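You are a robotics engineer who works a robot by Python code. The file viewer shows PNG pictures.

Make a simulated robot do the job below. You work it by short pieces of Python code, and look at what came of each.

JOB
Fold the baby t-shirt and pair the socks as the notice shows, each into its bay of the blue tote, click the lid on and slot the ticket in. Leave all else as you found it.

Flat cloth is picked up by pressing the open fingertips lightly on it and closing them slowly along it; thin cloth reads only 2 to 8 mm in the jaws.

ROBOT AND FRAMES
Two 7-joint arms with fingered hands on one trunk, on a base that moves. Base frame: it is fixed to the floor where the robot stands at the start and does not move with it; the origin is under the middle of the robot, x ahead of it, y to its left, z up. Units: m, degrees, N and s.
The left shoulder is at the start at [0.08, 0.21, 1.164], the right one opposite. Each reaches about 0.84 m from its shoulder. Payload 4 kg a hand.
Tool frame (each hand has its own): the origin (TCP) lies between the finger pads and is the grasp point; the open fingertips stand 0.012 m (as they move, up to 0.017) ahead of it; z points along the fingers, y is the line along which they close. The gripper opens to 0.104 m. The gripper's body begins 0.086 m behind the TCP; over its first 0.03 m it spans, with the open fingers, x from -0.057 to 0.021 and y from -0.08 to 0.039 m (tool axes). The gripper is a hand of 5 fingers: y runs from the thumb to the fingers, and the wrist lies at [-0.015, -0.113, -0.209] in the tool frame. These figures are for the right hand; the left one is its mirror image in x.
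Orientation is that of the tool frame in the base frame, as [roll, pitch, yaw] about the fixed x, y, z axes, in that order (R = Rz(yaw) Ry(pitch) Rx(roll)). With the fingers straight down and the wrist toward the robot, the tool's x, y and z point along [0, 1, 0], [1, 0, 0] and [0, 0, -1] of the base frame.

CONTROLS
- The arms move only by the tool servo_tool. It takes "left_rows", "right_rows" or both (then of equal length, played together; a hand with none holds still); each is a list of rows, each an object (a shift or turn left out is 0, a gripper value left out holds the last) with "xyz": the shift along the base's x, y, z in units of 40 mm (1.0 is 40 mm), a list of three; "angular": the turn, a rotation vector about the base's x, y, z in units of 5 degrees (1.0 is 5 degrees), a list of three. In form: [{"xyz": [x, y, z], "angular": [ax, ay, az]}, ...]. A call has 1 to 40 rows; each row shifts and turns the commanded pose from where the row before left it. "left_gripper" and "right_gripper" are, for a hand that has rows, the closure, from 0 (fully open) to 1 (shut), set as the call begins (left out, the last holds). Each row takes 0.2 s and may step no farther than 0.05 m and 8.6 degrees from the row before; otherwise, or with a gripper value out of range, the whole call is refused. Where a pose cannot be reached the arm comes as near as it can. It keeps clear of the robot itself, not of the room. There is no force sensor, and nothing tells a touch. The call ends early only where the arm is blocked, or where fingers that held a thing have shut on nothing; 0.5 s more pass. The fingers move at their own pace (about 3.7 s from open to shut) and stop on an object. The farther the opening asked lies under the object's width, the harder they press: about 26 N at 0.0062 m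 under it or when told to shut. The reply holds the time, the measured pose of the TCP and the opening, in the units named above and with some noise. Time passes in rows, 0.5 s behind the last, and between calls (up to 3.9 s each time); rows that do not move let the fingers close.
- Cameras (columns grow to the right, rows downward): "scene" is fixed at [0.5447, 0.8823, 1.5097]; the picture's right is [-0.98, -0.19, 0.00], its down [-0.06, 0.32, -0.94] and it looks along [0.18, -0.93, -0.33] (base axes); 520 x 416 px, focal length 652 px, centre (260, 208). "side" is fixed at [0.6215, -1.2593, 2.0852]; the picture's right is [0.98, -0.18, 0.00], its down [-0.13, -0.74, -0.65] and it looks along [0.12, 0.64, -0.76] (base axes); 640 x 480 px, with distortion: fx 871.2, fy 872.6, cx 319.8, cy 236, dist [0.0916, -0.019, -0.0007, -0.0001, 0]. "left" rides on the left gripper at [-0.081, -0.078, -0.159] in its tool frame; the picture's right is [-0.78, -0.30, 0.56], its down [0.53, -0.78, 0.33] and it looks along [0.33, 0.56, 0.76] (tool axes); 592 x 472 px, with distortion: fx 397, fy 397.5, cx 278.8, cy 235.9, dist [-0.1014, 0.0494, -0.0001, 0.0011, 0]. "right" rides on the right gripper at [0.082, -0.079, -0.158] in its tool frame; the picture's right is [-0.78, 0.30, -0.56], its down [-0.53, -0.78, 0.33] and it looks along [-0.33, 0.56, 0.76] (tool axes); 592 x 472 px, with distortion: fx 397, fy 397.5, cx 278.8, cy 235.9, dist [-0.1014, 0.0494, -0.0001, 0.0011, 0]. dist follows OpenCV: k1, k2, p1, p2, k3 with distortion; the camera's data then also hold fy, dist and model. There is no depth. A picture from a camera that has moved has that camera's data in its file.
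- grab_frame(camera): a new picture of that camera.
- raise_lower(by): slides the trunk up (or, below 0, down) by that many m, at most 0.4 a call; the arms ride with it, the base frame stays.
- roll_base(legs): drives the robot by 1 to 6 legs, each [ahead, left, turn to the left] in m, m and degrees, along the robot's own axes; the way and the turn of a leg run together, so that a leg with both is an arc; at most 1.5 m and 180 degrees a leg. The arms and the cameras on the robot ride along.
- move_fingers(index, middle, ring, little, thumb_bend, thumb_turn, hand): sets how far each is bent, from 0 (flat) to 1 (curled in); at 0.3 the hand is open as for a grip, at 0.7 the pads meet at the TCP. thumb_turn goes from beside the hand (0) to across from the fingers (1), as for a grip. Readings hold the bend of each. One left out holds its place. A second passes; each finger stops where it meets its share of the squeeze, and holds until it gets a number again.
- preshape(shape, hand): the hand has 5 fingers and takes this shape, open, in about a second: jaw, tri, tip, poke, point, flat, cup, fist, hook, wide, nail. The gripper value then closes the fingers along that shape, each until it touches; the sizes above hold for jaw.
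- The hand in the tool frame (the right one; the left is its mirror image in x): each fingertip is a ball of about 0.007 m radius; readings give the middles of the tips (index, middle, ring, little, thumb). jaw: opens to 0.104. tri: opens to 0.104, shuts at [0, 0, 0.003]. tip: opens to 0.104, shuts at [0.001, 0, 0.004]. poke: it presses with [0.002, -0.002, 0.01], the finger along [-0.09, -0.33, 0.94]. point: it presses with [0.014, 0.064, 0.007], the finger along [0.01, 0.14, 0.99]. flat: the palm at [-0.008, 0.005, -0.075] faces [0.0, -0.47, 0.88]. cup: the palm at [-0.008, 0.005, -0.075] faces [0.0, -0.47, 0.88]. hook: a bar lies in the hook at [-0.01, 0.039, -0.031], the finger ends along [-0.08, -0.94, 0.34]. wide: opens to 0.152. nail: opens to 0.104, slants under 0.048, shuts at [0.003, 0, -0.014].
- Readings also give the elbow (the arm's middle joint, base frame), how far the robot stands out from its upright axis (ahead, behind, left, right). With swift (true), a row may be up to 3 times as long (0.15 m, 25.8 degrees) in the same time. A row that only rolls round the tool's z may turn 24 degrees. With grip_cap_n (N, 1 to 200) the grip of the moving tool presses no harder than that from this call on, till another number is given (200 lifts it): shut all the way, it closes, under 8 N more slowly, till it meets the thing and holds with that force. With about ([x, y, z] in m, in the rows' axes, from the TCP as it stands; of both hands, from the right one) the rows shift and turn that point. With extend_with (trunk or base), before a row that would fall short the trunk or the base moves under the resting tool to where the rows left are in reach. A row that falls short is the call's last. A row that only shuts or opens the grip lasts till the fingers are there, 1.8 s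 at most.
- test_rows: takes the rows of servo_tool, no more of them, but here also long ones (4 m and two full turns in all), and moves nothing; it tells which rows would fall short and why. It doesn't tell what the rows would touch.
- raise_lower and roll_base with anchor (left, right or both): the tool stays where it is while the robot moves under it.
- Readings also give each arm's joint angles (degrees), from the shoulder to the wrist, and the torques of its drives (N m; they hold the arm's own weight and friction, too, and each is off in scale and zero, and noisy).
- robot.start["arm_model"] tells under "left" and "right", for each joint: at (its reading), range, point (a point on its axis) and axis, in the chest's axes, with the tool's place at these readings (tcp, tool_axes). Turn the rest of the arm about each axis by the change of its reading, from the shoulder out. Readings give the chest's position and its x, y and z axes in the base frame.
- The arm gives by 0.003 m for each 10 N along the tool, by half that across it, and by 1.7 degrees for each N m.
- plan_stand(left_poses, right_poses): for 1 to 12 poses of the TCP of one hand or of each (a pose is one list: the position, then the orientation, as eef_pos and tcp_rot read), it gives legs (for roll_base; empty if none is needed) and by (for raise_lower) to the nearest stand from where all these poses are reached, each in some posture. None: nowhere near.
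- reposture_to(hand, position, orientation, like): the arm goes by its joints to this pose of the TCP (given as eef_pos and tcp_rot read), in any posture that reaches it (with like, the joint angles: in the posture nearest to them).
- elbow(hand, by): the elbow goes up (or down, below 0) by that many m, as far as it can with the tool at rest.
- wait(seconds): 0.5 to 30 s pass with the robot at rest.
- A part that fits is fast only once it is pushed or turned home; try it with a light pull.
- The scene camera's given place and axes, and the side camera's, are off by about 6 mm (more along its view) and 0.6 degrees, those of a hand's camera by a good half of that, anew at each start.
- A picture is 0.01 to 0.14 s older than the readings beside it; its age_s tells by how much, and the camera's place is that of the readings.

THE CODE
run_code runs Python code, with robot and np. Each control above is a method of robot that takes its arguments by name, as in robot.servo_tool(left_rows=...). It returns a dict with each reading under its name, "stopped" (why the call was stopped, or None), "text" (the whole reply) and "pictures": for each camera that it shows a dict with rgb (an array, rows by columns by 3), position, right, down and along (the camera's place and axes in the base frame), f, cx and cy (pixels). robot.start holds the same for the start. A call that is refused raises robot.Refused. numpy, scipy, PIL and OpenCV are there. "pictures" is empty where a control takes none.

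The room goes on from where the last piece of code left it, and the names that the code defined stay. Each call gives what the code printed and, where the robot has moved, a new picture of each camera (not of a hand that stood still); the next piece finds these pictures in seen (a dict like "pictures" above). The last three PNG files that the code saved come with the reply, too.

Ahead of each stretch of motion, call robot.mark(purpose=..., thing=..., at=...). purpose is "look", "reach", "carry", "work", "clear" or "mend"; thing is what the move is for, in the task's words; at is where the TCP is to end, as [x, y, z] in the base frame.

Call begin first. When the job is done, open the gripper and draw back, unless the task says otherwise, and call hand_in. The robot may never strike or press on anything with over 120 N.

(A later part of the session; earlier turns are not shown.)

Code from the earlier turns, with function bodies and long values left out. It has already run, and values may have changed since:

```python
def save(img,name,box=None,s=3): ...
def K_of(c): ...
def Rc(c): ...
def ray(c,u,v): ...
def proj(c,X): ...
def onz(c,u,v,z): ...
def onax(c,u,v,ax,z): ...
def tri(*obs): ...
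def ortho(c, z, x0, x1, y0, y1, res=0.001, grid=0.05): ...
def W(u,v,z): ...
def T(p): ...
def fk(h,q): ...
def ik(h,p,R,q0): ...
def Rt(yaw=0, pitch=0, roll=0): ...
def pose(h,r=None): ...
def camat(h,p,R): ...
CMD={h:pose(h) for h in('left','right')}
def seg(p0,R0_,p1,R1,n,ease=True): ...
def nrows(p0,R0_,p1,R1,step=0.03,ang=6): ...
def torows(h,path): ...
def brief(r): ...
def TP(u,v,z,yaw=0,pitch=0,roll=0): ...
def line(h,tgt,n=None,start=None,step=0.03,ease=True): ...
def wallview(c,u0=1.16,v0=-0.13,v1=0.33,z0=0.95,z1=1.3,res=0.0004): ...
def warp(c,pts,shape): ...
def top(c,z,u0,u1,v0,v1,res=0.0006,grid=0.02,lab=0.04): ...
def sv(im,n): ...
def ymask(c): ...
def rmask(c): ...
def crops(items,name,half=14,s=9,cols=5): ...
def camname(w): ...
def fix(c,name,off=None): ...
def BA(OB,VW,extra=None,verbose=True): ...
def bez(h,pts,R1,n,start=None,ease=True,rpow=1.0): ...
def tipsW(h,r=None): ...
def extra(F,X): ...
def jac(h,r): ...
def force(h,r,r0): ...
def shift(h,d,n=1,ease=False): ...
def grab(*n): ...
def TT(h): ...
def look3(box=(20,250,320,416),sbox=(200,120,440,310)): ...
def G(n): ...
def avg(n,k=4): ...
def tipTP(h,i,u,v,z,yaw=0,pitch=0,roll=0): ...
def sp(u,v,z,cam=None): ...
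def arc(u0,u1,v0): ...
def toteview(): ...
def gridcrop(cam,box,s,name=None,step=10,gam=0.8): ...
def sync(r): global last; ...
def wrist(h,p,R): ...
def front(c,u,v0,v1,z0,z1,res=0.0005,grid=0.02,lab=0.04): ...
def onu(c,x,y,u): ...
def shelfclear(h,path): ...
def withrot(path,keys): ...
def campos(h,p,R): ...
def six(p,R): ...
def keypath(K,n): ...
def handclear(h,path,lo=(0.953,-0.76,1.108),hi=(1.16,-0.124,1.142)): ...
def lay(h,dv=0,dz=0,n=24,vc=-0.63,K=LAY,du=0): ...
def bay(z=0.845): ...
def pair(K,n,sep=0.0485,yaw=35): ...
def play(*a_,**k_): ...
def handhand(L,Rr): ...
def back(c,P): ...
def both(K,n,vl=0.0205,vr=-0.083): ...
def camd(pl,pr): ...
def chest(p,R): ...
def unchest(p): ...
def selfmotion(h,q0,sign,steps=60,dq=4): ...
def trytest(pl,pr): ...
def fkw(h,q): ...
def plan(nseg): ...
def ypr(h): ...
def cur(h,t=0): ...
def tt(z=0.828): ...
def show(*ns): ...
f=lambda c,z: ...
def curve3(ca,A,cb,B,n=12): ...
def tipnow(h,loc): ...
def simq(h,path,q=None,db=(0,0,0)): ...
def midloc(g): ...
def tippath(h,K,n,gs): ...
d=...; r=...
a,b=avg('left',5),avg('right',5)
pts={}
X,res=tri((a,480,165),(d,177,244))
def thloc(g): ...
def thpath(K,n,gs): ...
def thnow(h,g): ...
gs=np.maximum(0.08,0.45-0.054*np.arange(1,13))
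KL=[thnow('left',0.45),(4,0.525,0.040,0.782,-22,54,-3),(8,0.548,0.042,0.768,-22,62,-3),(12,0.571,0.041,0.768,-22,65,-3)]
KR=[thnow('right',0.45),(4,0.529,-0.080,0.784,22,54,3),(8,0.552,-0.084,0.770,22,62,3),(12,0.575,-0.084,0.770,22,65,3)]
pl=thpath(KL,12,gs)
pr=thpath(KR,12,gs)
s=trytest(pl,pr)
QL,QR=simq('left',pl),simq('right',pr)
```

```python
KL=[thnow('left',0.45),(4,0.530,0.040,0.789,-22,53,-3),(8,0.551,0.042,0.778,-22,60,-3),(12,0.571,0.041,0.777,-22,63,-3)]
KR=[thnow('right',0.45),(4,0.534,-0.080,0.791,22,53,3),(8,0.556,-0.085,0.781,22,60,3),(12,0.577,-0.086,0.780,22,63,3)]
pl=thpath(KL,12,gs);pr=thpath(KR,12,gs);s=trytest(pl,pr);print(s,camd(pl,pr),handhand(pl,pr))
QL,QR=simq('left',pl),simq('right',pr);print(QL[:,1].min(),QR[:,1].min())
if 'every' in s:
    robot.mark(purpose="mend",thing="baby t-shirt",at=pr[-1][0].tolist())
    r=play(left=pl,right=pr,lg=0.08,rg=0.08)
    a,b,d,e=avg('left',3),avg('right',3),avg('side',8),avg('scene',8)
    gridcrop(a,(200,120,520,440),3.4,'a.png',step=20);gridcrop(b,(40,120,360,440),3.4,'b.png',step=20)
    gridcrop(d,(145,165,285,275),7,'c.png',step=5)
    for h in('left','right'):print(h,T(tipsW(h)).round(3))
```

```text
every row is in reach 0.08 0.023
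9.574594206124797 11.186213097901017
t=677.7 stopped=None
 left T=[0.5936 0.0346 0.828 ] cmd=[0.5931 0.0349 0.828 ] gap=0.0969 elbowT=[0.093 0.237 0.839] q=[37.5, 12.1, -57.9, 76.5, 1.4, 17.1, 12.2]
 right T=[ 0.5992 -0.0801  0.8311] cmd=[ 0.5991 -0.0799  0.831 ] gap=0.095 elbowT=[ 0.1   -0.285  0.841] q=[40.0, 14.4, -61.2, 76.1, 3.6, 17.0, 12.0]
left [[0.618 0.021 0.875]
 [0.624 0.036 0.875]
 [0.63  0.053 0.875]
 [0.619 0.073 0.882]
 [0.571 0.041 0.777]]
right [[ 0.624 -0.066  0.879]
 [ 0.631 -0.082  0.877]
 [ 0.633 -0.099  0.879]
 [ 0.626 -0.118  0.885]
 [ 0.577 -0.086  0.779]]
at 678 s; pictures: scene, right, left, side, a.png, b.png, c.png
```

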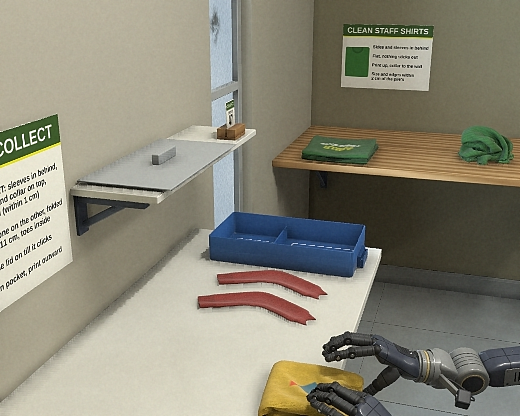

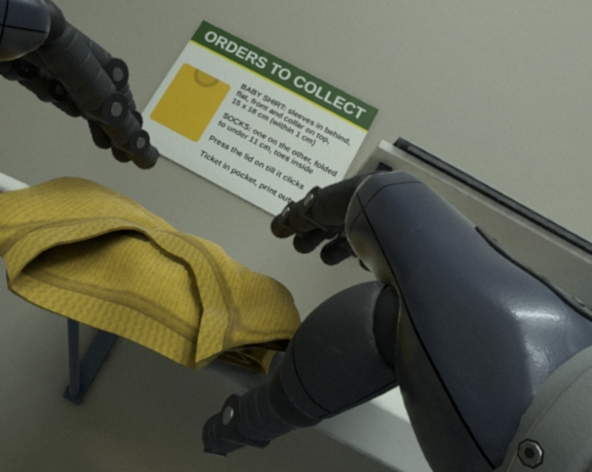

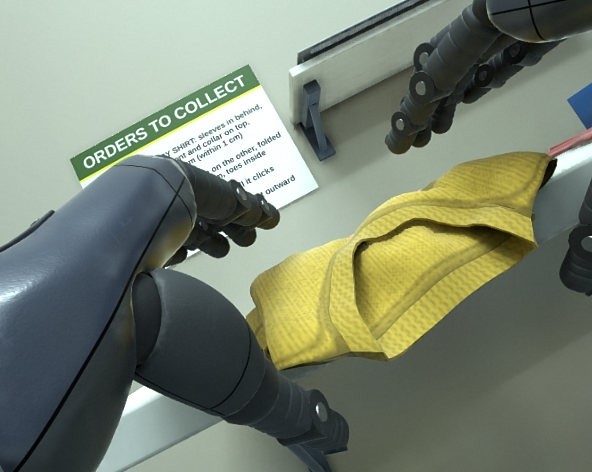

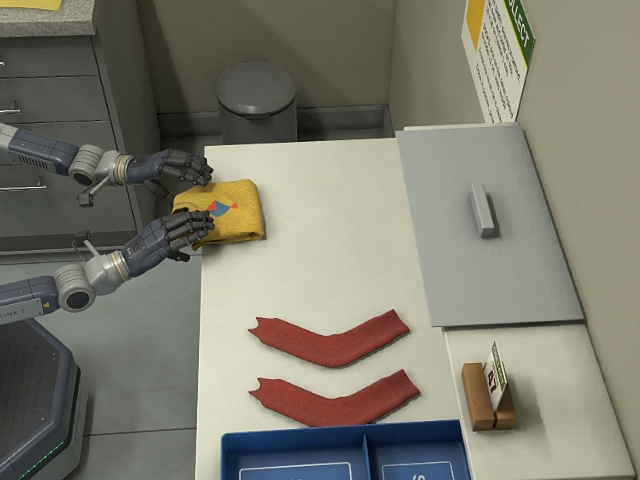

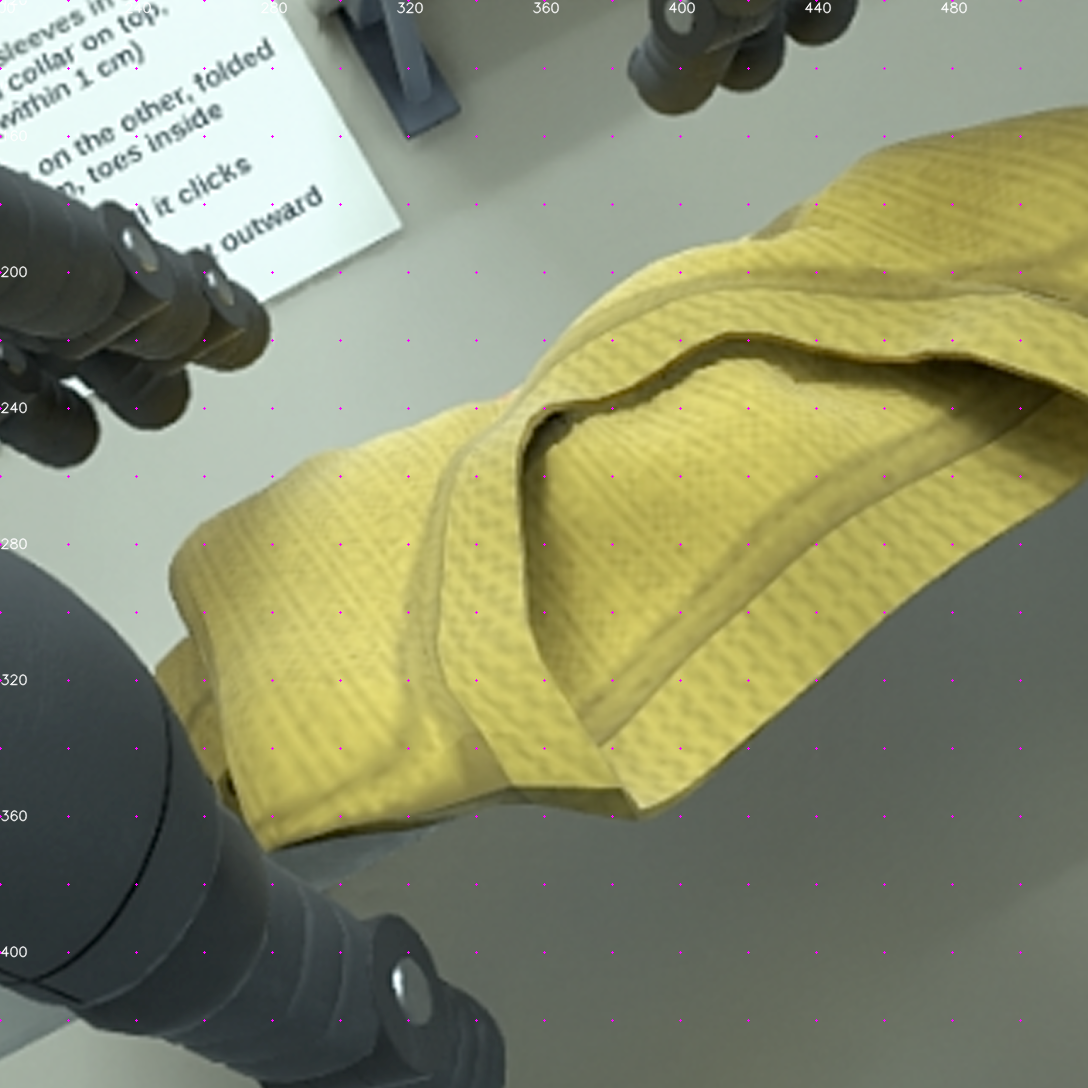

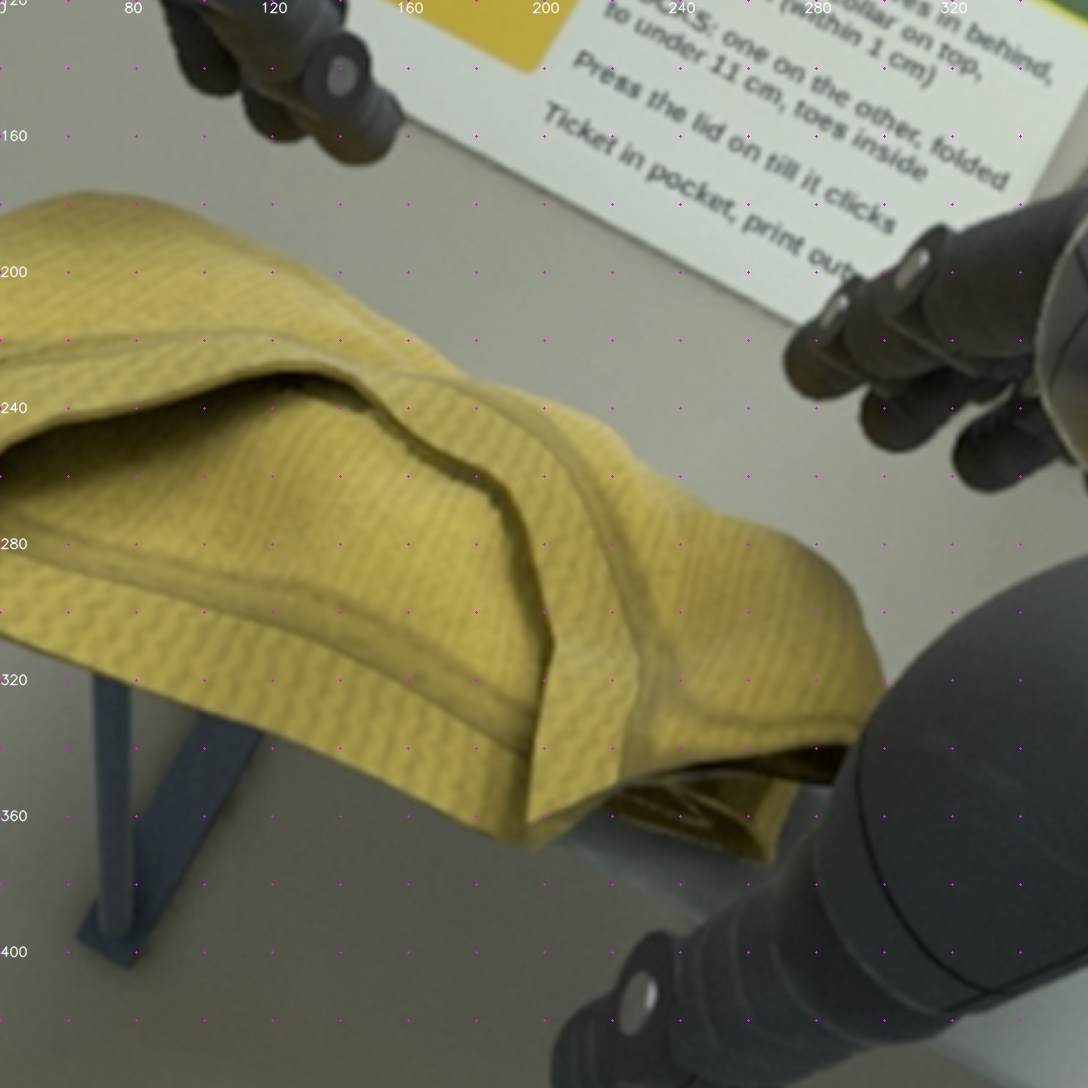

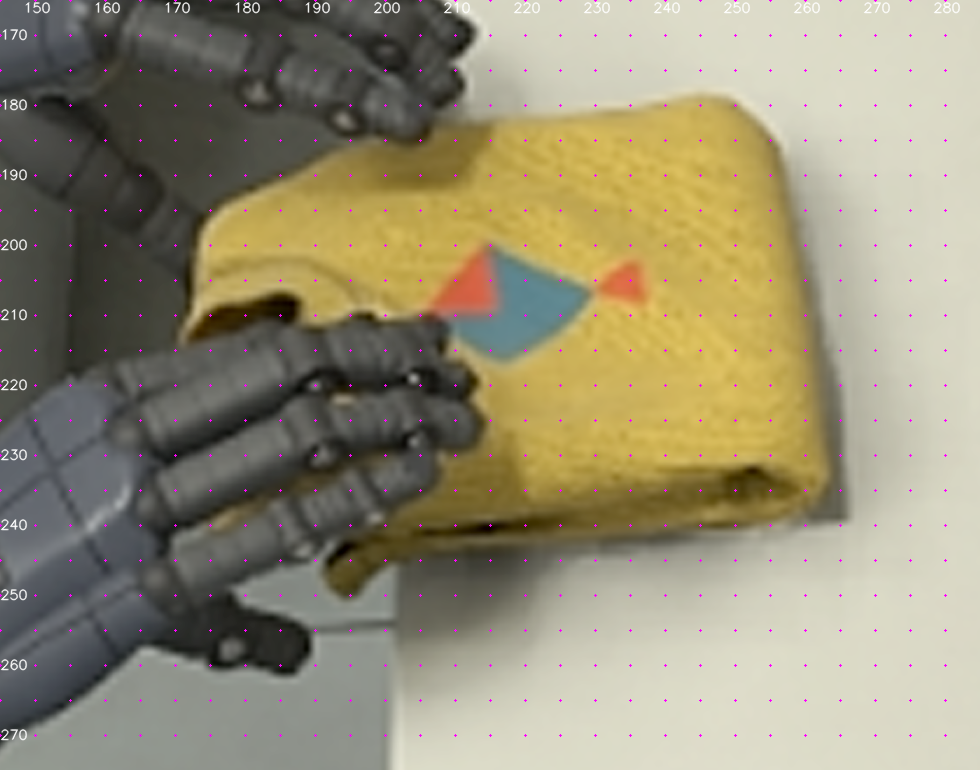

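```python
gs=np.minimum(1,0.08+0.054*np.arange(1,19))
KL=[thnow('left',0.08),(6,0.572,0.034,0.800,-22,63,-3),(12,0.573,0.031,0.824,-22,62,-3),(18,0.574,0.031,0.842,-22,61,-3)]
KR=[thnow('right',0.08),(6,0.579,-0.081,0.803,22,63,3),(12,0.580,-0.079,0.826,22,62,3),(18,0.580,-0.079,0.843,22,61,3)]
pl=thpath(KL,18,gs);pr=thpath(KR,18,gs);s=trytest(pl,pr);print(s,camd(pl,pr),handhand(pl,pr))
QL,QR=simq('left',pl),simq('right',pr);print(QL[:,1].min(),QR[:,1].min())
if 'every' in s:
    r=play(left=pl,right=pr,lg=1,rg=1)
    a,b,d,e=avg('left',3),avg('right',3),avg('side',8),avg('scene',8)
    gridcrop(a,(200,120,560,460),3,'a.png',step=20);gridcrop(b,(0,120,360,460),3,'b.png',step=20)
    gridcrop(d,(145,165,285,275),7,'c.png',step=5)
    for h in('left','right'):print(h,T(tipsW(h)).round(3))
```

```text
every row is in reach 0.089 0.032
9.597552737126446 12.321829727957555
t=681.8 stopped=None
 left T=[0.5767 0.0305 0.85  ] cmd=[0.5761 0.0306 0.85  ] gap=0.0 elbowT=[0.077 0.234 0.837] q=[46.8, 9.4, -66.2, 85.1, -5.1, 9.7, 17.0]
 right T=[ 0.5823 -0.078   0.851 ] cmd=[ 0.5821 -0.0786  0.851 ] gap=0.0 elbowT=[ 0.084 -0.284  0.84 ] q=[49.6, 12.2, -69.7, 84.4, -1.2, 9.8, 15.9]
left [[0.579 0.023 0.853]
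 [0.586 0.039 0.85 ]
 [0.587 0.056 0.849]
 [0.584 0.074 0.855]
 [0.575 0.031 0.838]]
right [[ 0.584 -0.069  0.852]
 [ 0.589 -0.089  0.849]
 [ 0.593 -0.103  0.849]
 [ 0.589 -0.122  0.855]
 [ 0.58  -0.077  0.841]]
at 685 s; pictures: scene, right, left, side, a.png, b.png, c.png
```

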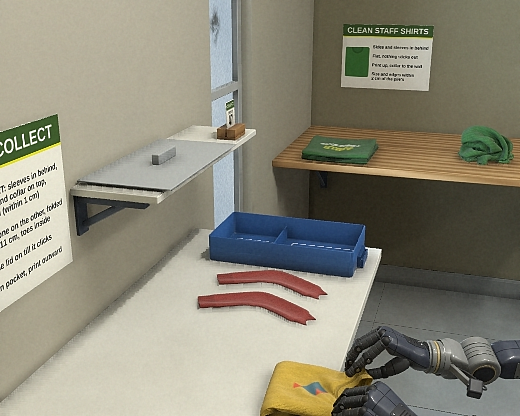

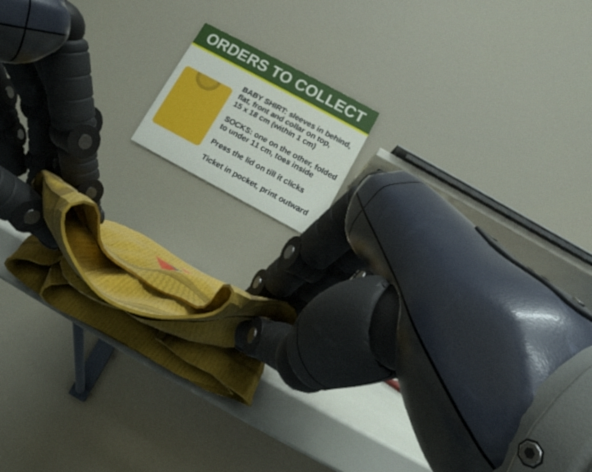

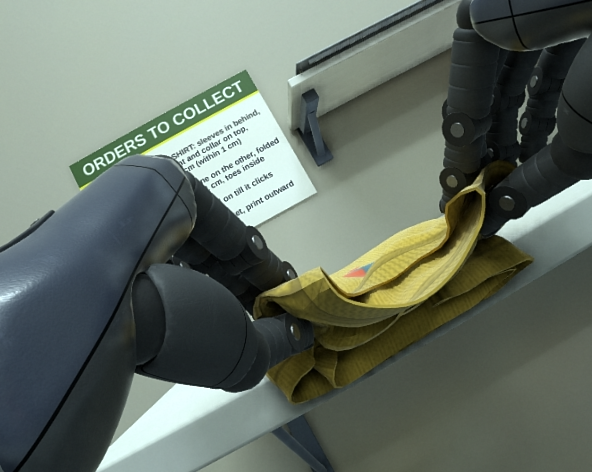

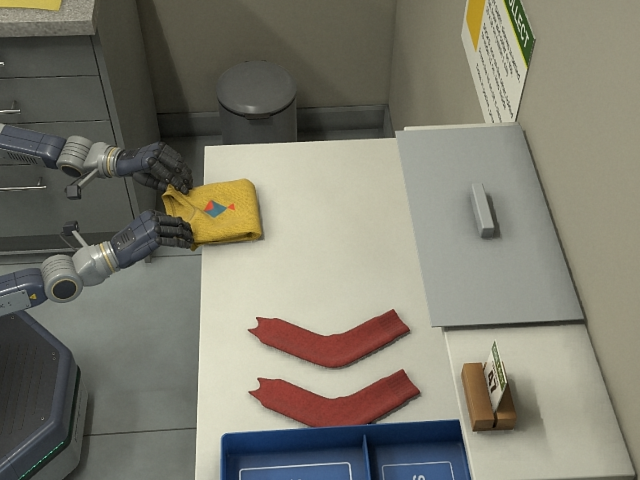

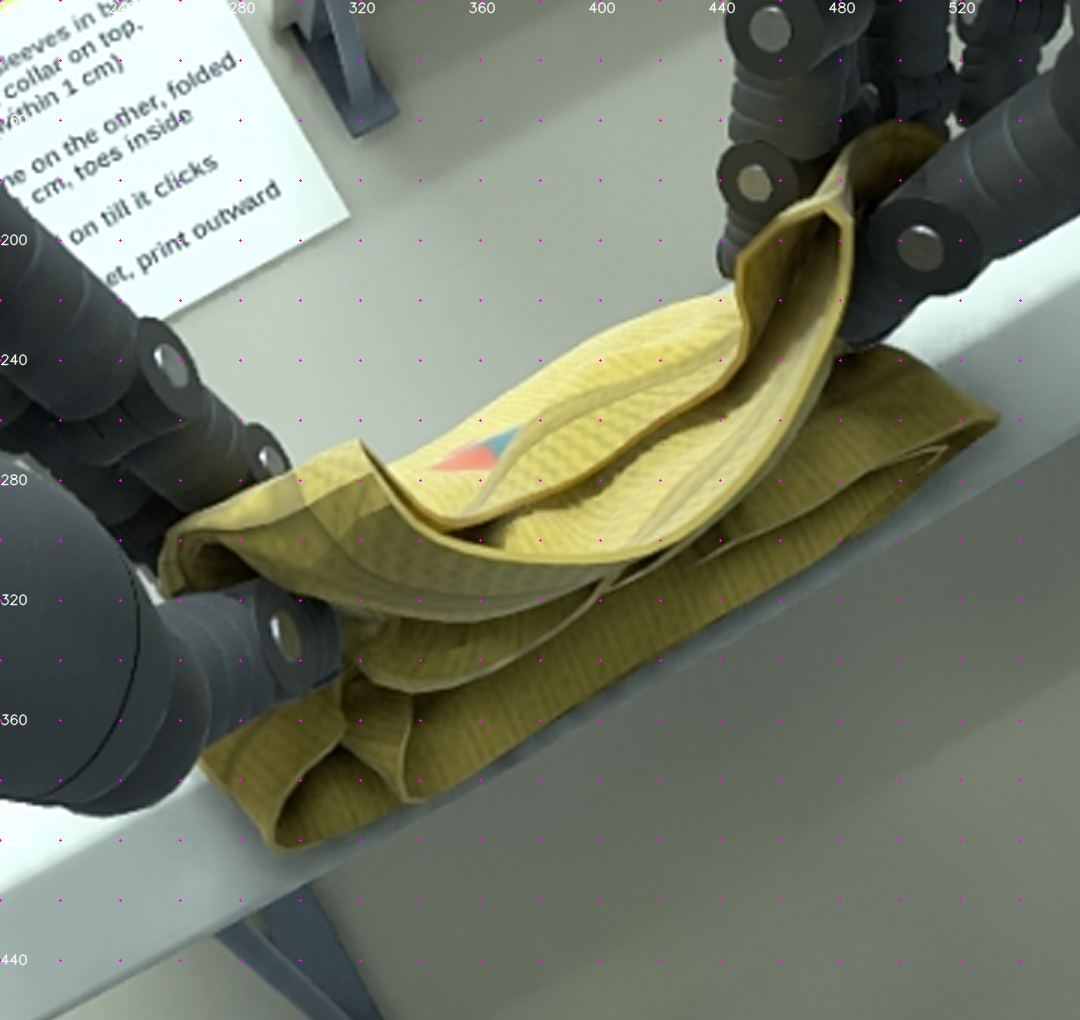

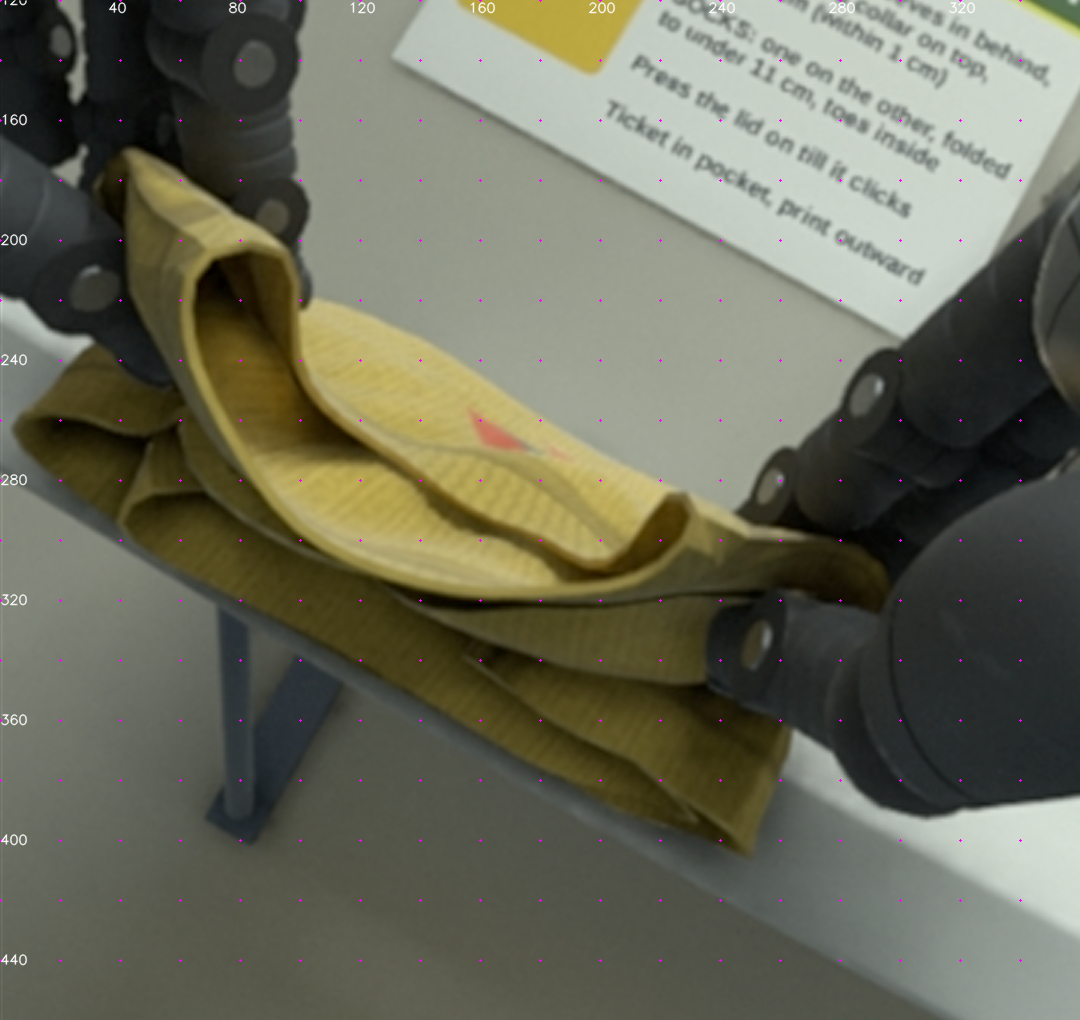

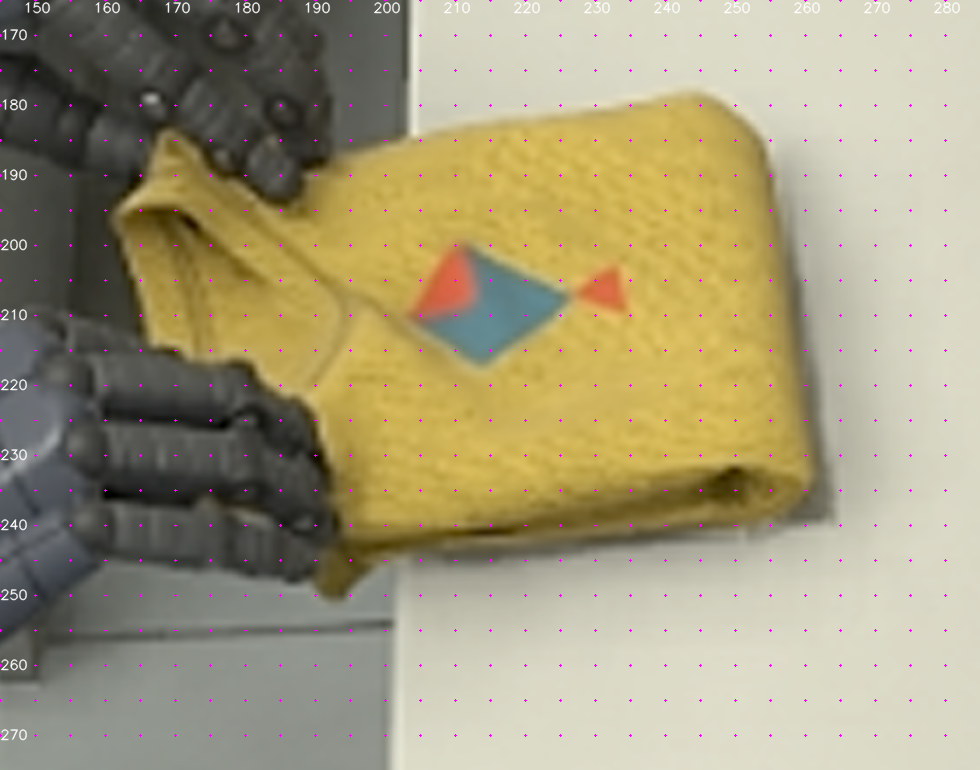

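```python
for n,pa,pb in [('Rcollar',(477,188),(226,284)),('Lcollar',(320,266),(78,202)),('hemL',(292,402),(8,266)),('hemR',(532,259),(249,405)),('hemLin',(336,386),(41,294))]:
    X,res=tri((a,*pa),(b,*pb));print(n,T(X).round(4),np.round(res,4))
print(T(tri((a,320,266),(d,161,196))[0]).round(4))
for p in((261,233),(257.5,207),(254,186)):print(T(onz(d,*p,0.835)).round(3))
for n,p in(('head',(203.5,210)),('joint',(226.5,207.5)),('tail',(234,206)),('band',(194.5,210))):print(n,T(onz(d,*p,0.847)).round(3))
```

```text
Rcollar [ 0.5378 -0.0585  0.8565] [0.0002 0.0002]
Lcollar [0.5386 0.0088 0.8578] [0.0018 0.0018]
hemL [0.5872 0.0492 0.807 ] [0.0005 0.0005]
hemR [ 0.5914 -0.0935  0.8072] [0.0012 0.0012]
hemLin [0.5881 0.0267 0.8032] [0.0005 0.0005]
[0.5348 0.0076 0.8581]
[ 0.725 -0.083  0.835]
[ 0.72  -0.015  0.835]
[0.714 0.043 0.835]
head [ 0.616 -0.027  0.847]
joint [ 0.66  -0.023  0.847]
tail [ 0.675 -0.02   0.847]
band [ 0.599 -0.026  0.847]
at 685 s; pictures: none, as the robot has not moved
```

```python
K=[(4,0.603,0.902,22,50,4),(8,0.657,0.953,22,35,6),(12,0.714,0.968,23,22,7),(15,0.738,0.955,23,20,7),(18,0.705,0.940,23,28,6),(22,0.660,0.912,22,42,4),(26,0.622,0.878,22,54,3)]
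KL=[cur('left')]+[(t,u-0.003,0.034,z,-y,p,-ro) for t,u,z,y,p,ro in K]
KR=[cur('right')]+[(t,u+0.003,-0.080,z,y,p,ro) for t,u,z,y,p,ro in K]
pl=keypath(KL,26);pr=keypath(KR,26);s=trytest(pl,pr);print(s,camd(pl,pr),handhand(pl,pr))
QL,QR=simq('left',pl),simq('right',pr);print(QL[[0,3,14,25]].round(0),QR[[0,3,14,25]].round(0))
if 'every' in s and camd(pl,pr)>0.05:
    robot.mark(purpose="mend",thing="baby t-shirt",at=W(0.599,-0.08,0.85).tolist())
    r=play(left=pl[:15],right=pr[:15])
    a,b,d,e=avg('left',2),avg('right',2),avg('side',6),avg('scene',6)
    save(np.hstack([a['rgb'][100:472,200:592],b['rgb'][100:472,0:392]]),'c.png',None,1.8)
    save(e['rgb'],'b.png',(200,280,400,416),6);gridcrop(d,(165,130,305,260),7,'a.png',step=5)
```

```text
every row is in reach 0.093 0.036
[[ 48.  12. -69.  89.  -4.   3.  19.   0.]
 [ 40.  25. -65.  94.   2. -18.  24.   0.]
 [ 15.  72. -56.  51.  55. -46.   7.   0.]
 [ 34.  22. -57.  86.   5.  -7.  16.   0.]] [[ 49.  15. -70.  88.  -0.   3.  17.   0.]
 [ 41.  27. -66.  93.   5. -17.  23.   0.]
 [ 15.  73. -56.  49.  58. -45.   5.   0.]
 [ 35.  24. -58.  84.   9.  -6.  14.   0.]]
t=690.7 stopped=None
 left T=[0.7358 0.0345 0.955 ] cmd=[0.735 0.034 0.955] gap=0.0 elbowT=[0.331 0.285 1.039] q=[16.0, 73.4, -59.3, 51.8, 56.8, -44.5, 8.9]
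 right T=[ 0.7421 -0.0799  0.9552] cmd=[ 0.741 -0.08   0.955] gap=0.0 elbowT=[ 0.332 -0.323  1.042] q=[15.8, 74.1, -59.2, 49.4, 59.3, -43.7, 5.9]
at 693 s; pictures: scene, right, left, side, c.png, b.png, a.png
```

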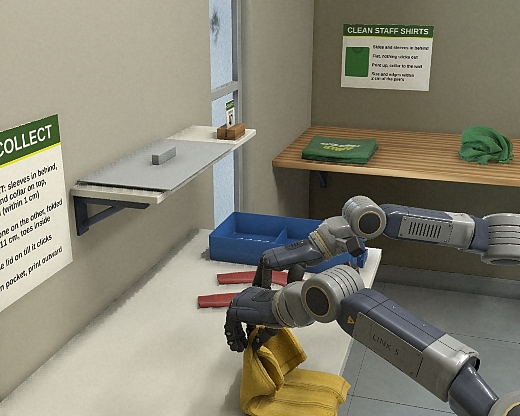

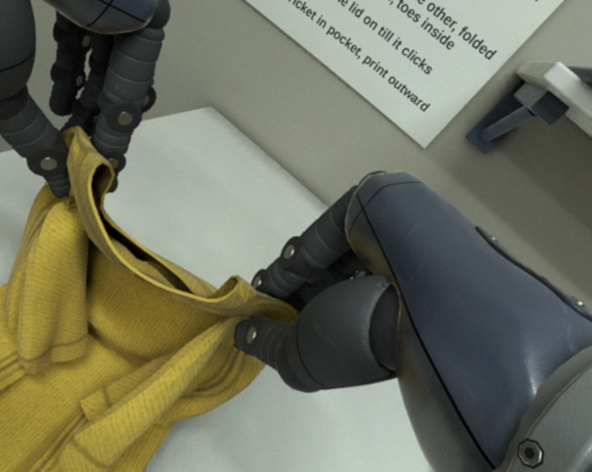

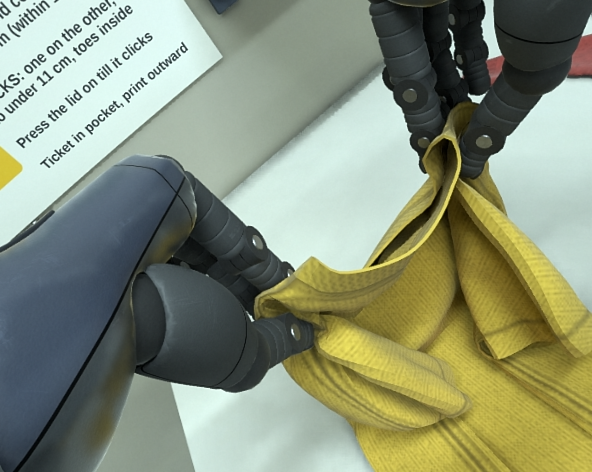

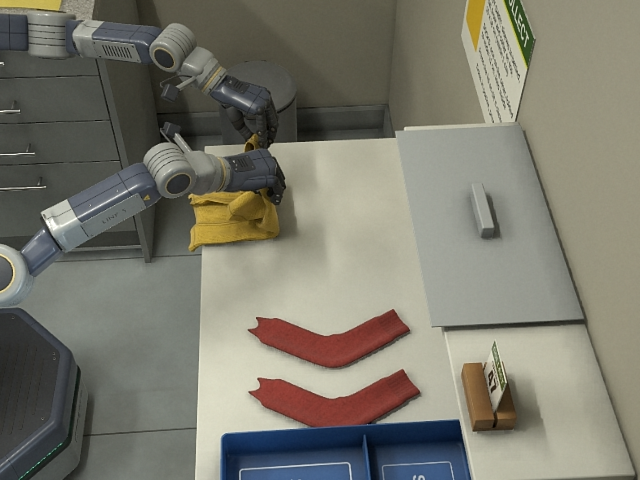

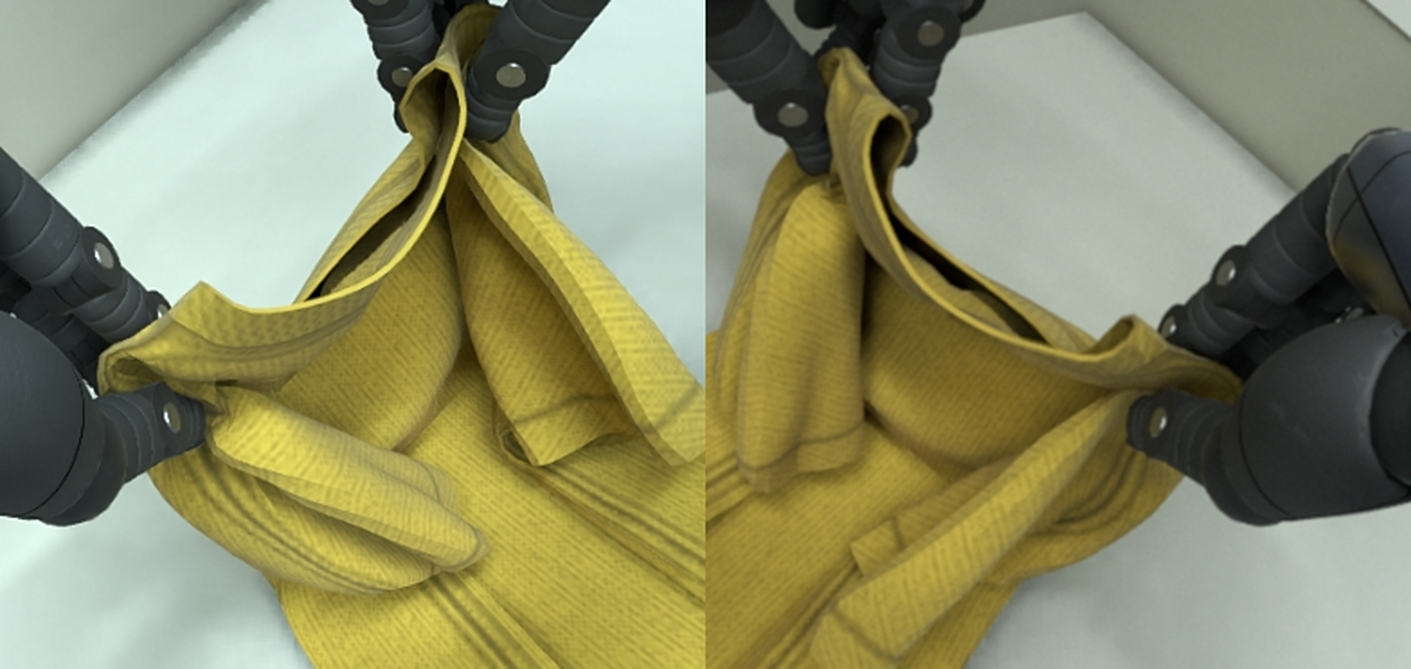

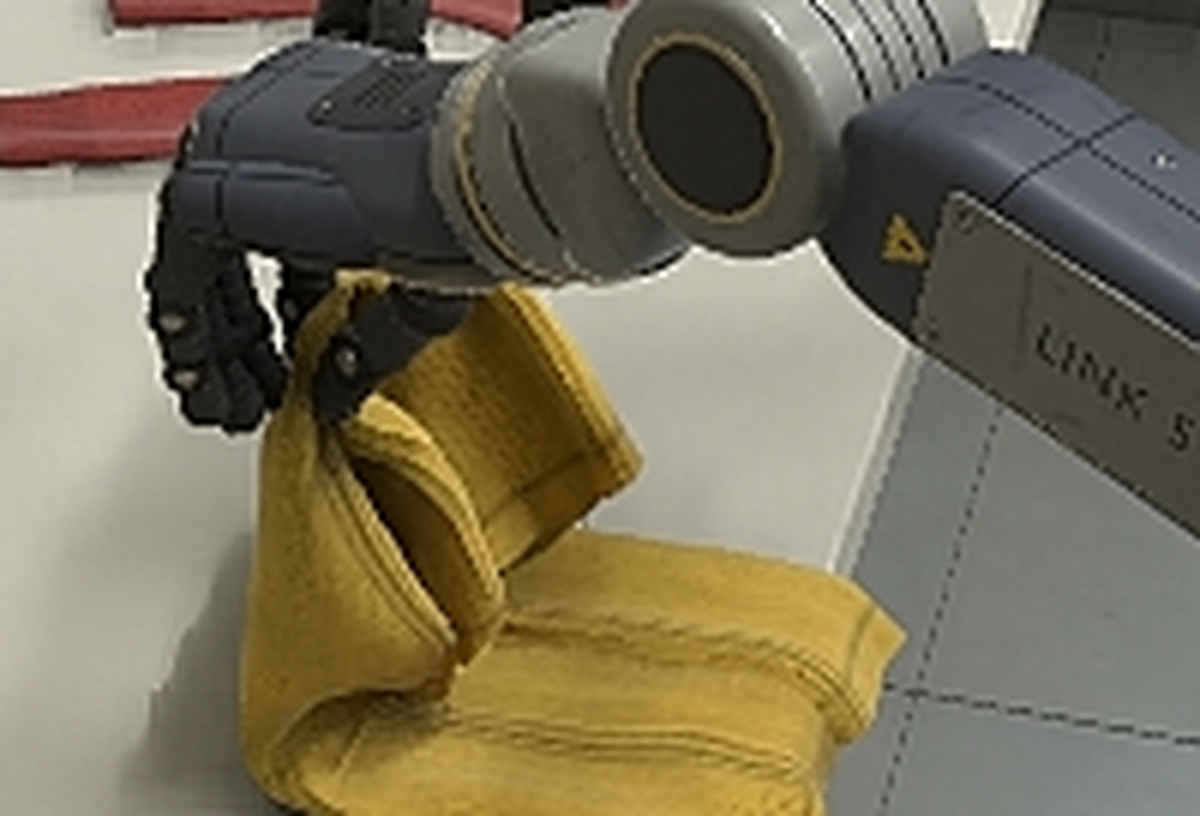

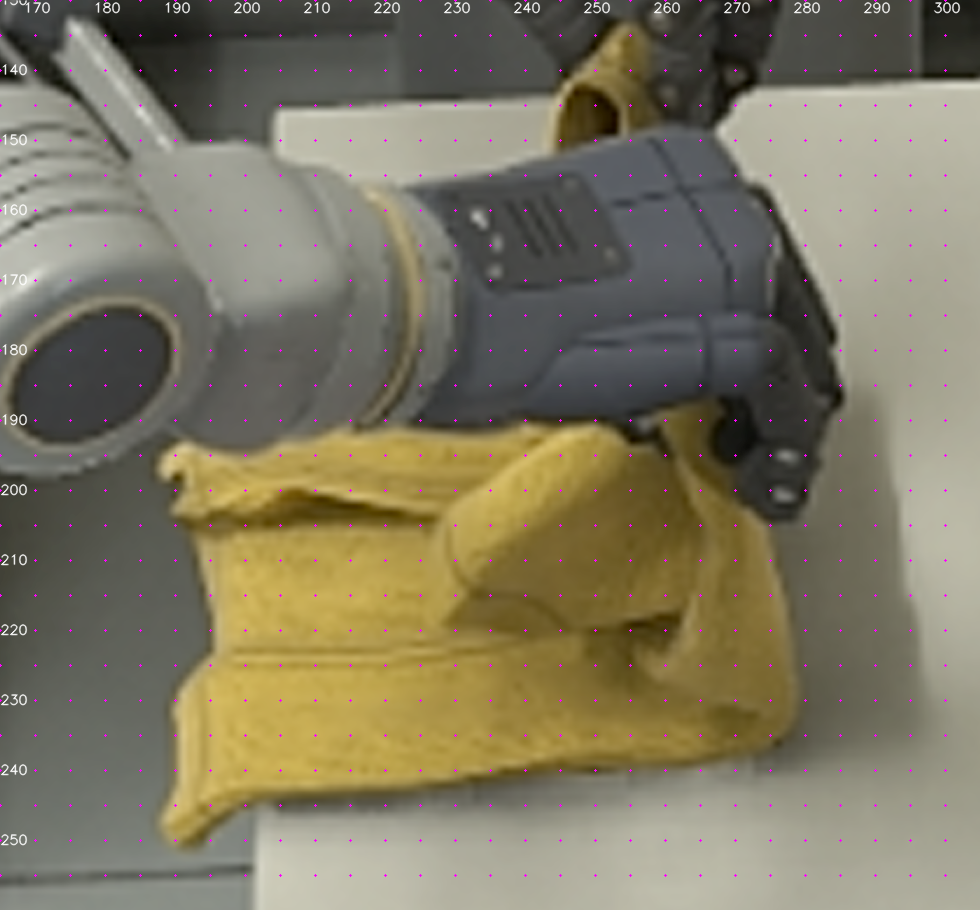

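```python
for n,c1,p1,c2,p2 in [('Rtip',a,(590,355),d,(228,219)),('Rlow',a,(498,358),b,(83,402)),('Ltip',a,(470,402),b,(30,375))]:
    X,res=tri((c1,*p1),(c2,*p2));print(n,T(X).round(3),np.round(res,4))
l1=TP(0.748,0.0375,0.957,-4,16,-20);r1=TP(0.754,-0.0835,0.957,4,16,20)
pl=line('left',l1,n=7);pr=line('right',r1,n=7);s=trytest(pl,pr);print(s,camd(pl,pr),handhand(pl,pr))
QL,QR=simq('left',pl),simq('right',pr);print(QL[-1].round(0),QR[-1].round(0))
if 'every' in s and camd(pl,pr)>0.05:
    r=play(left=pl,right=pr)
    a,b,d,e=avg('left',2),avg('right',2),avg('side',6),avg('scene',6)
    save(np.hstack([a['rgb'][100:472,200:592],b['rgb'][100:472,0:392]]),'c.png',None,1.8)
    save(e['rgb'],'b.png',(200,280,400,416),6);gridcrop(d,(165,130,305,260),7,'a.png',step=5)
```

```text
Rtip [ 0.665 -0.063  0.858] [0.0013 0.0013]
Rlow [ 0.702 -0.037  0.843] [0.0003 0.0003]
Ltip [ 0.692 -0.006  0.849] [0.0016 0.0016]
every row is in reach 0.075 0.017
[ 13.  73. -57.  50.  45. -48.  38.   0.] [ 14.  74. -58.  48.  47. -46.  35.   0.]
t=699.8 stopped=None
 left T=[0.7482 0.0379 0.9571] cmd=[0.748  0.0375 0.957 ] gap=0.0 elbowT=[0.335 0.275 1.041] q=[13.7, 73.8, -58.5, 50.4, 45.2, -47.4, 37.9]
 right T=[ 0.7551 -0.0838  0.9566] cmd=[ 0.754  -0.0835  0.957 ] gap=0.0 elbowT=[ 0.336 -0.314  1.047] q=[13.6, 74.9, -59.1, 47.5, 48.6, -46.0, 35.1]
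at 701 s; pictures: scene, right, left, side, c.png, b.png, a.png
```

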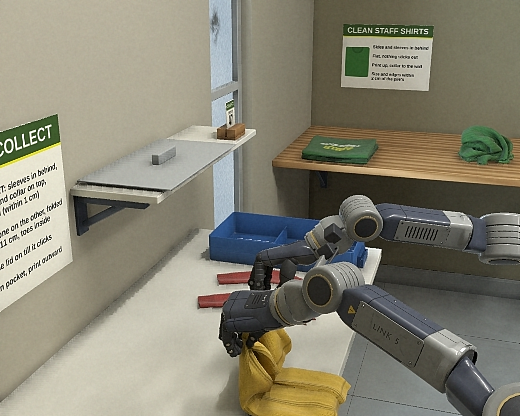

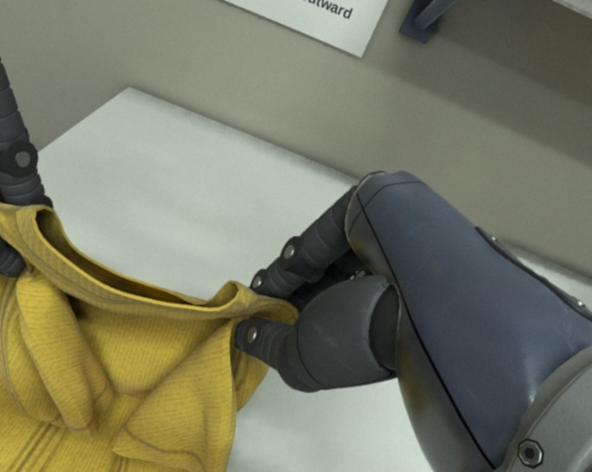

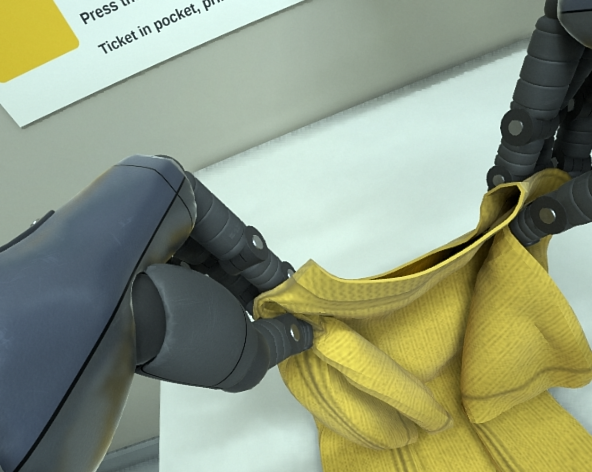

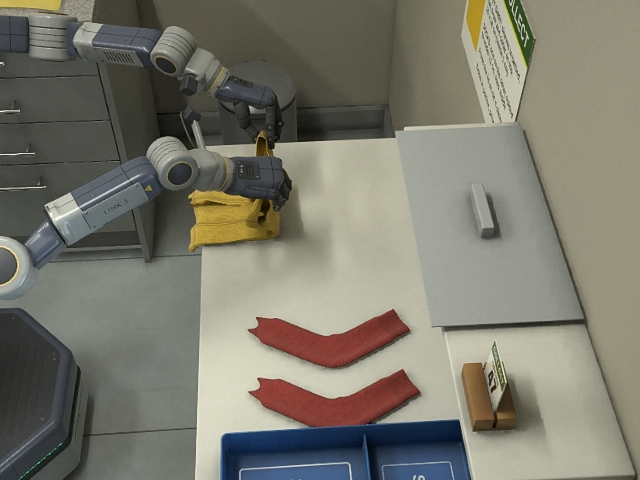

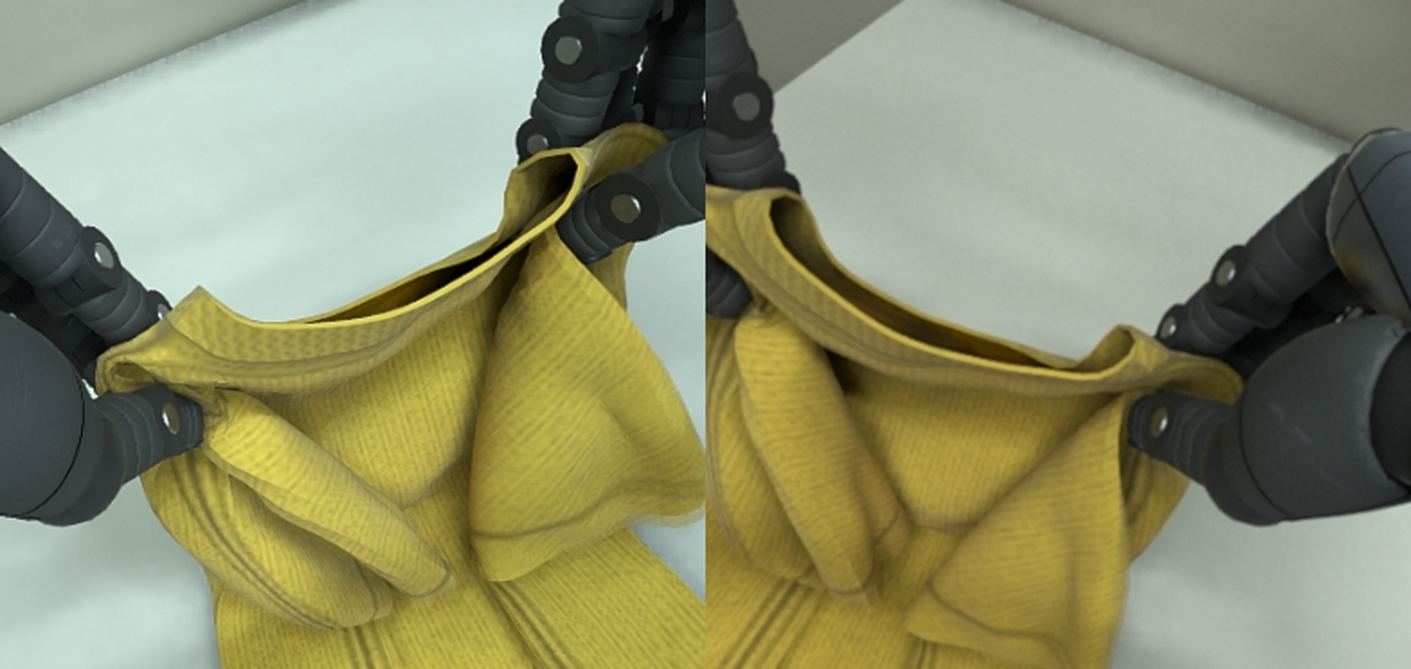

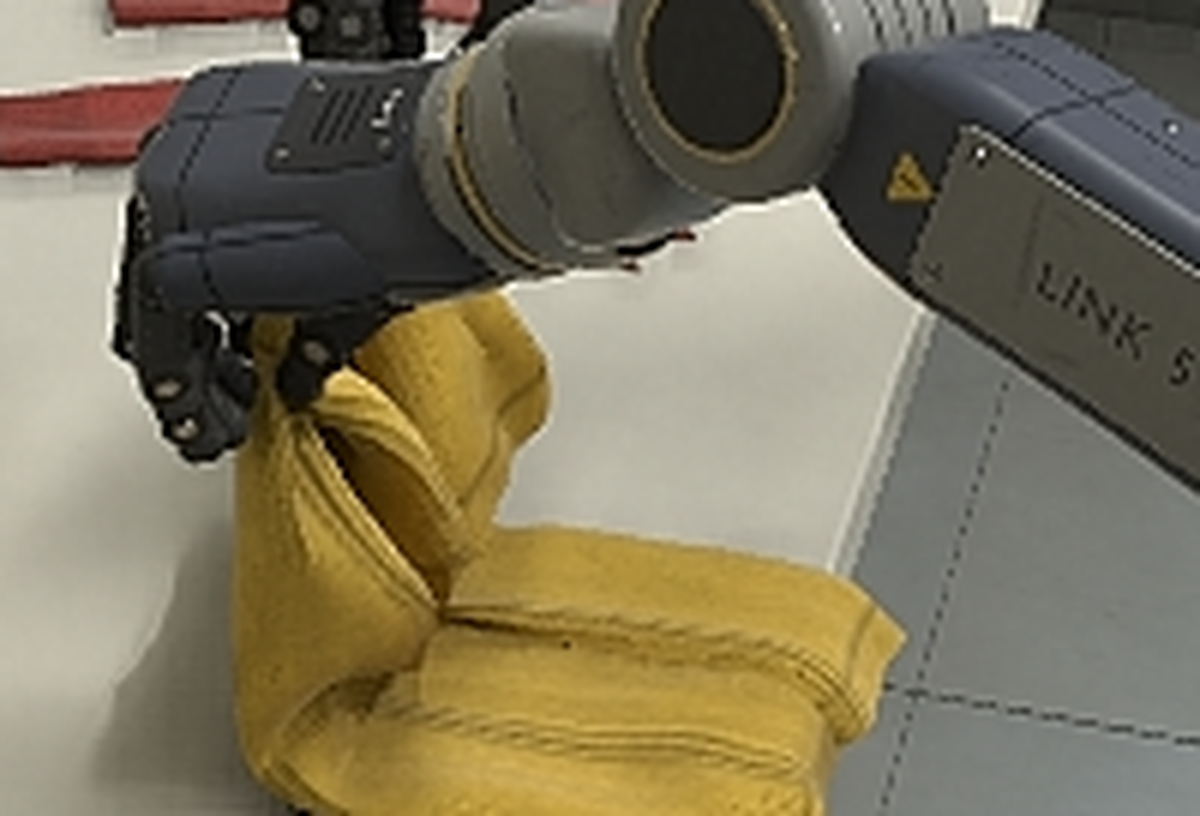

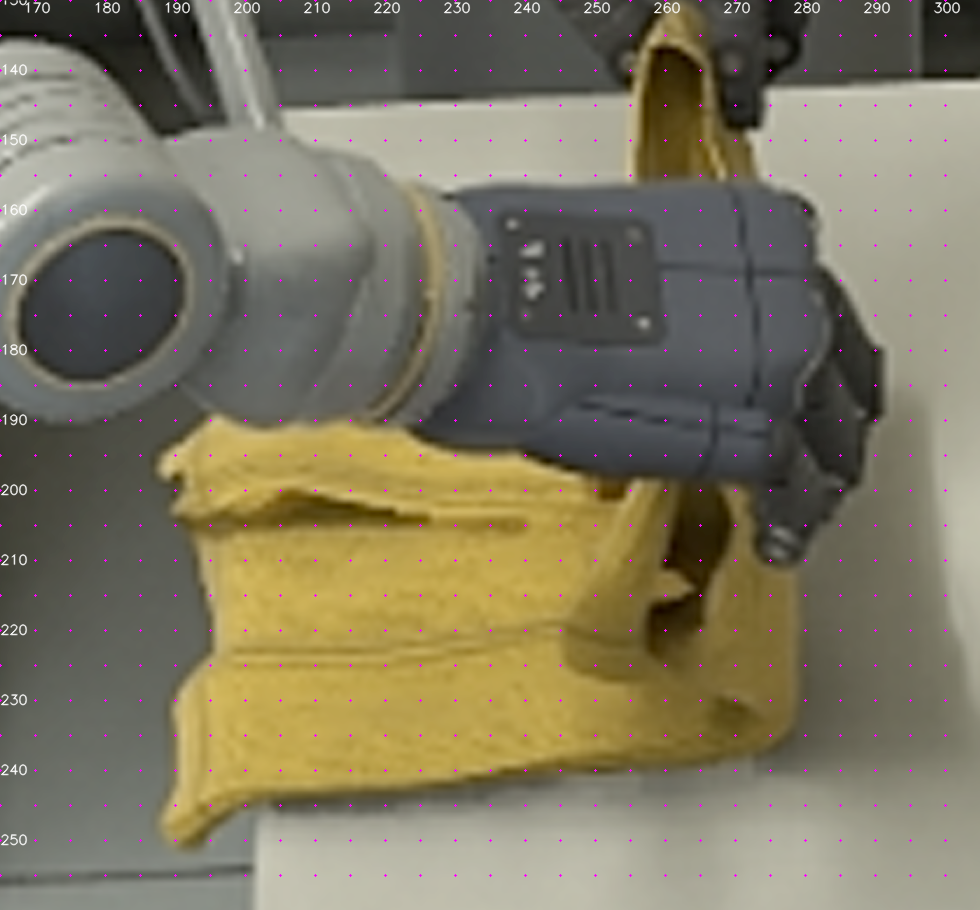

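```python
a,b,d,e=avg('left',4),avg('right',4),avg('side',10),avg('scene',10)
gridcrop(a,(380,170,592,460),3.6,'a.png',step=20);gridcrop(b,(60,280,300,472),4.5,'b.png',step=20);gridcrop(e,(230,320,310,416),10,'c.png',step=5)
for n,c1,p1,c2,p2 in [('Rlow',a,(473,422),b,(115,452)),('Ltip',a,(451,425),b,(91,432)),('Rtip',a,(590,380),d,(257,227)),('Rtip2',a,(590,380),e,(290,352))]:
    X,res=tri((c1,*p1),(c2,*p2));print(n,T(X).round(3),np.round(res,4))
```

```text
Rlow [ 0.707 -0.035  0.846] [0.0012 0.0012]
Ltip [ 0.705 -0.021  0.863] [0.0005 0.0005]
Rtip [ 0.71  -0.096  0.864] [0.0086 0.0086]
Rtip2 [ 0.703 -0.101  0.855] [0.0008 0.0008]
at 701 s; pictures: a.png, b.png, c.png
```

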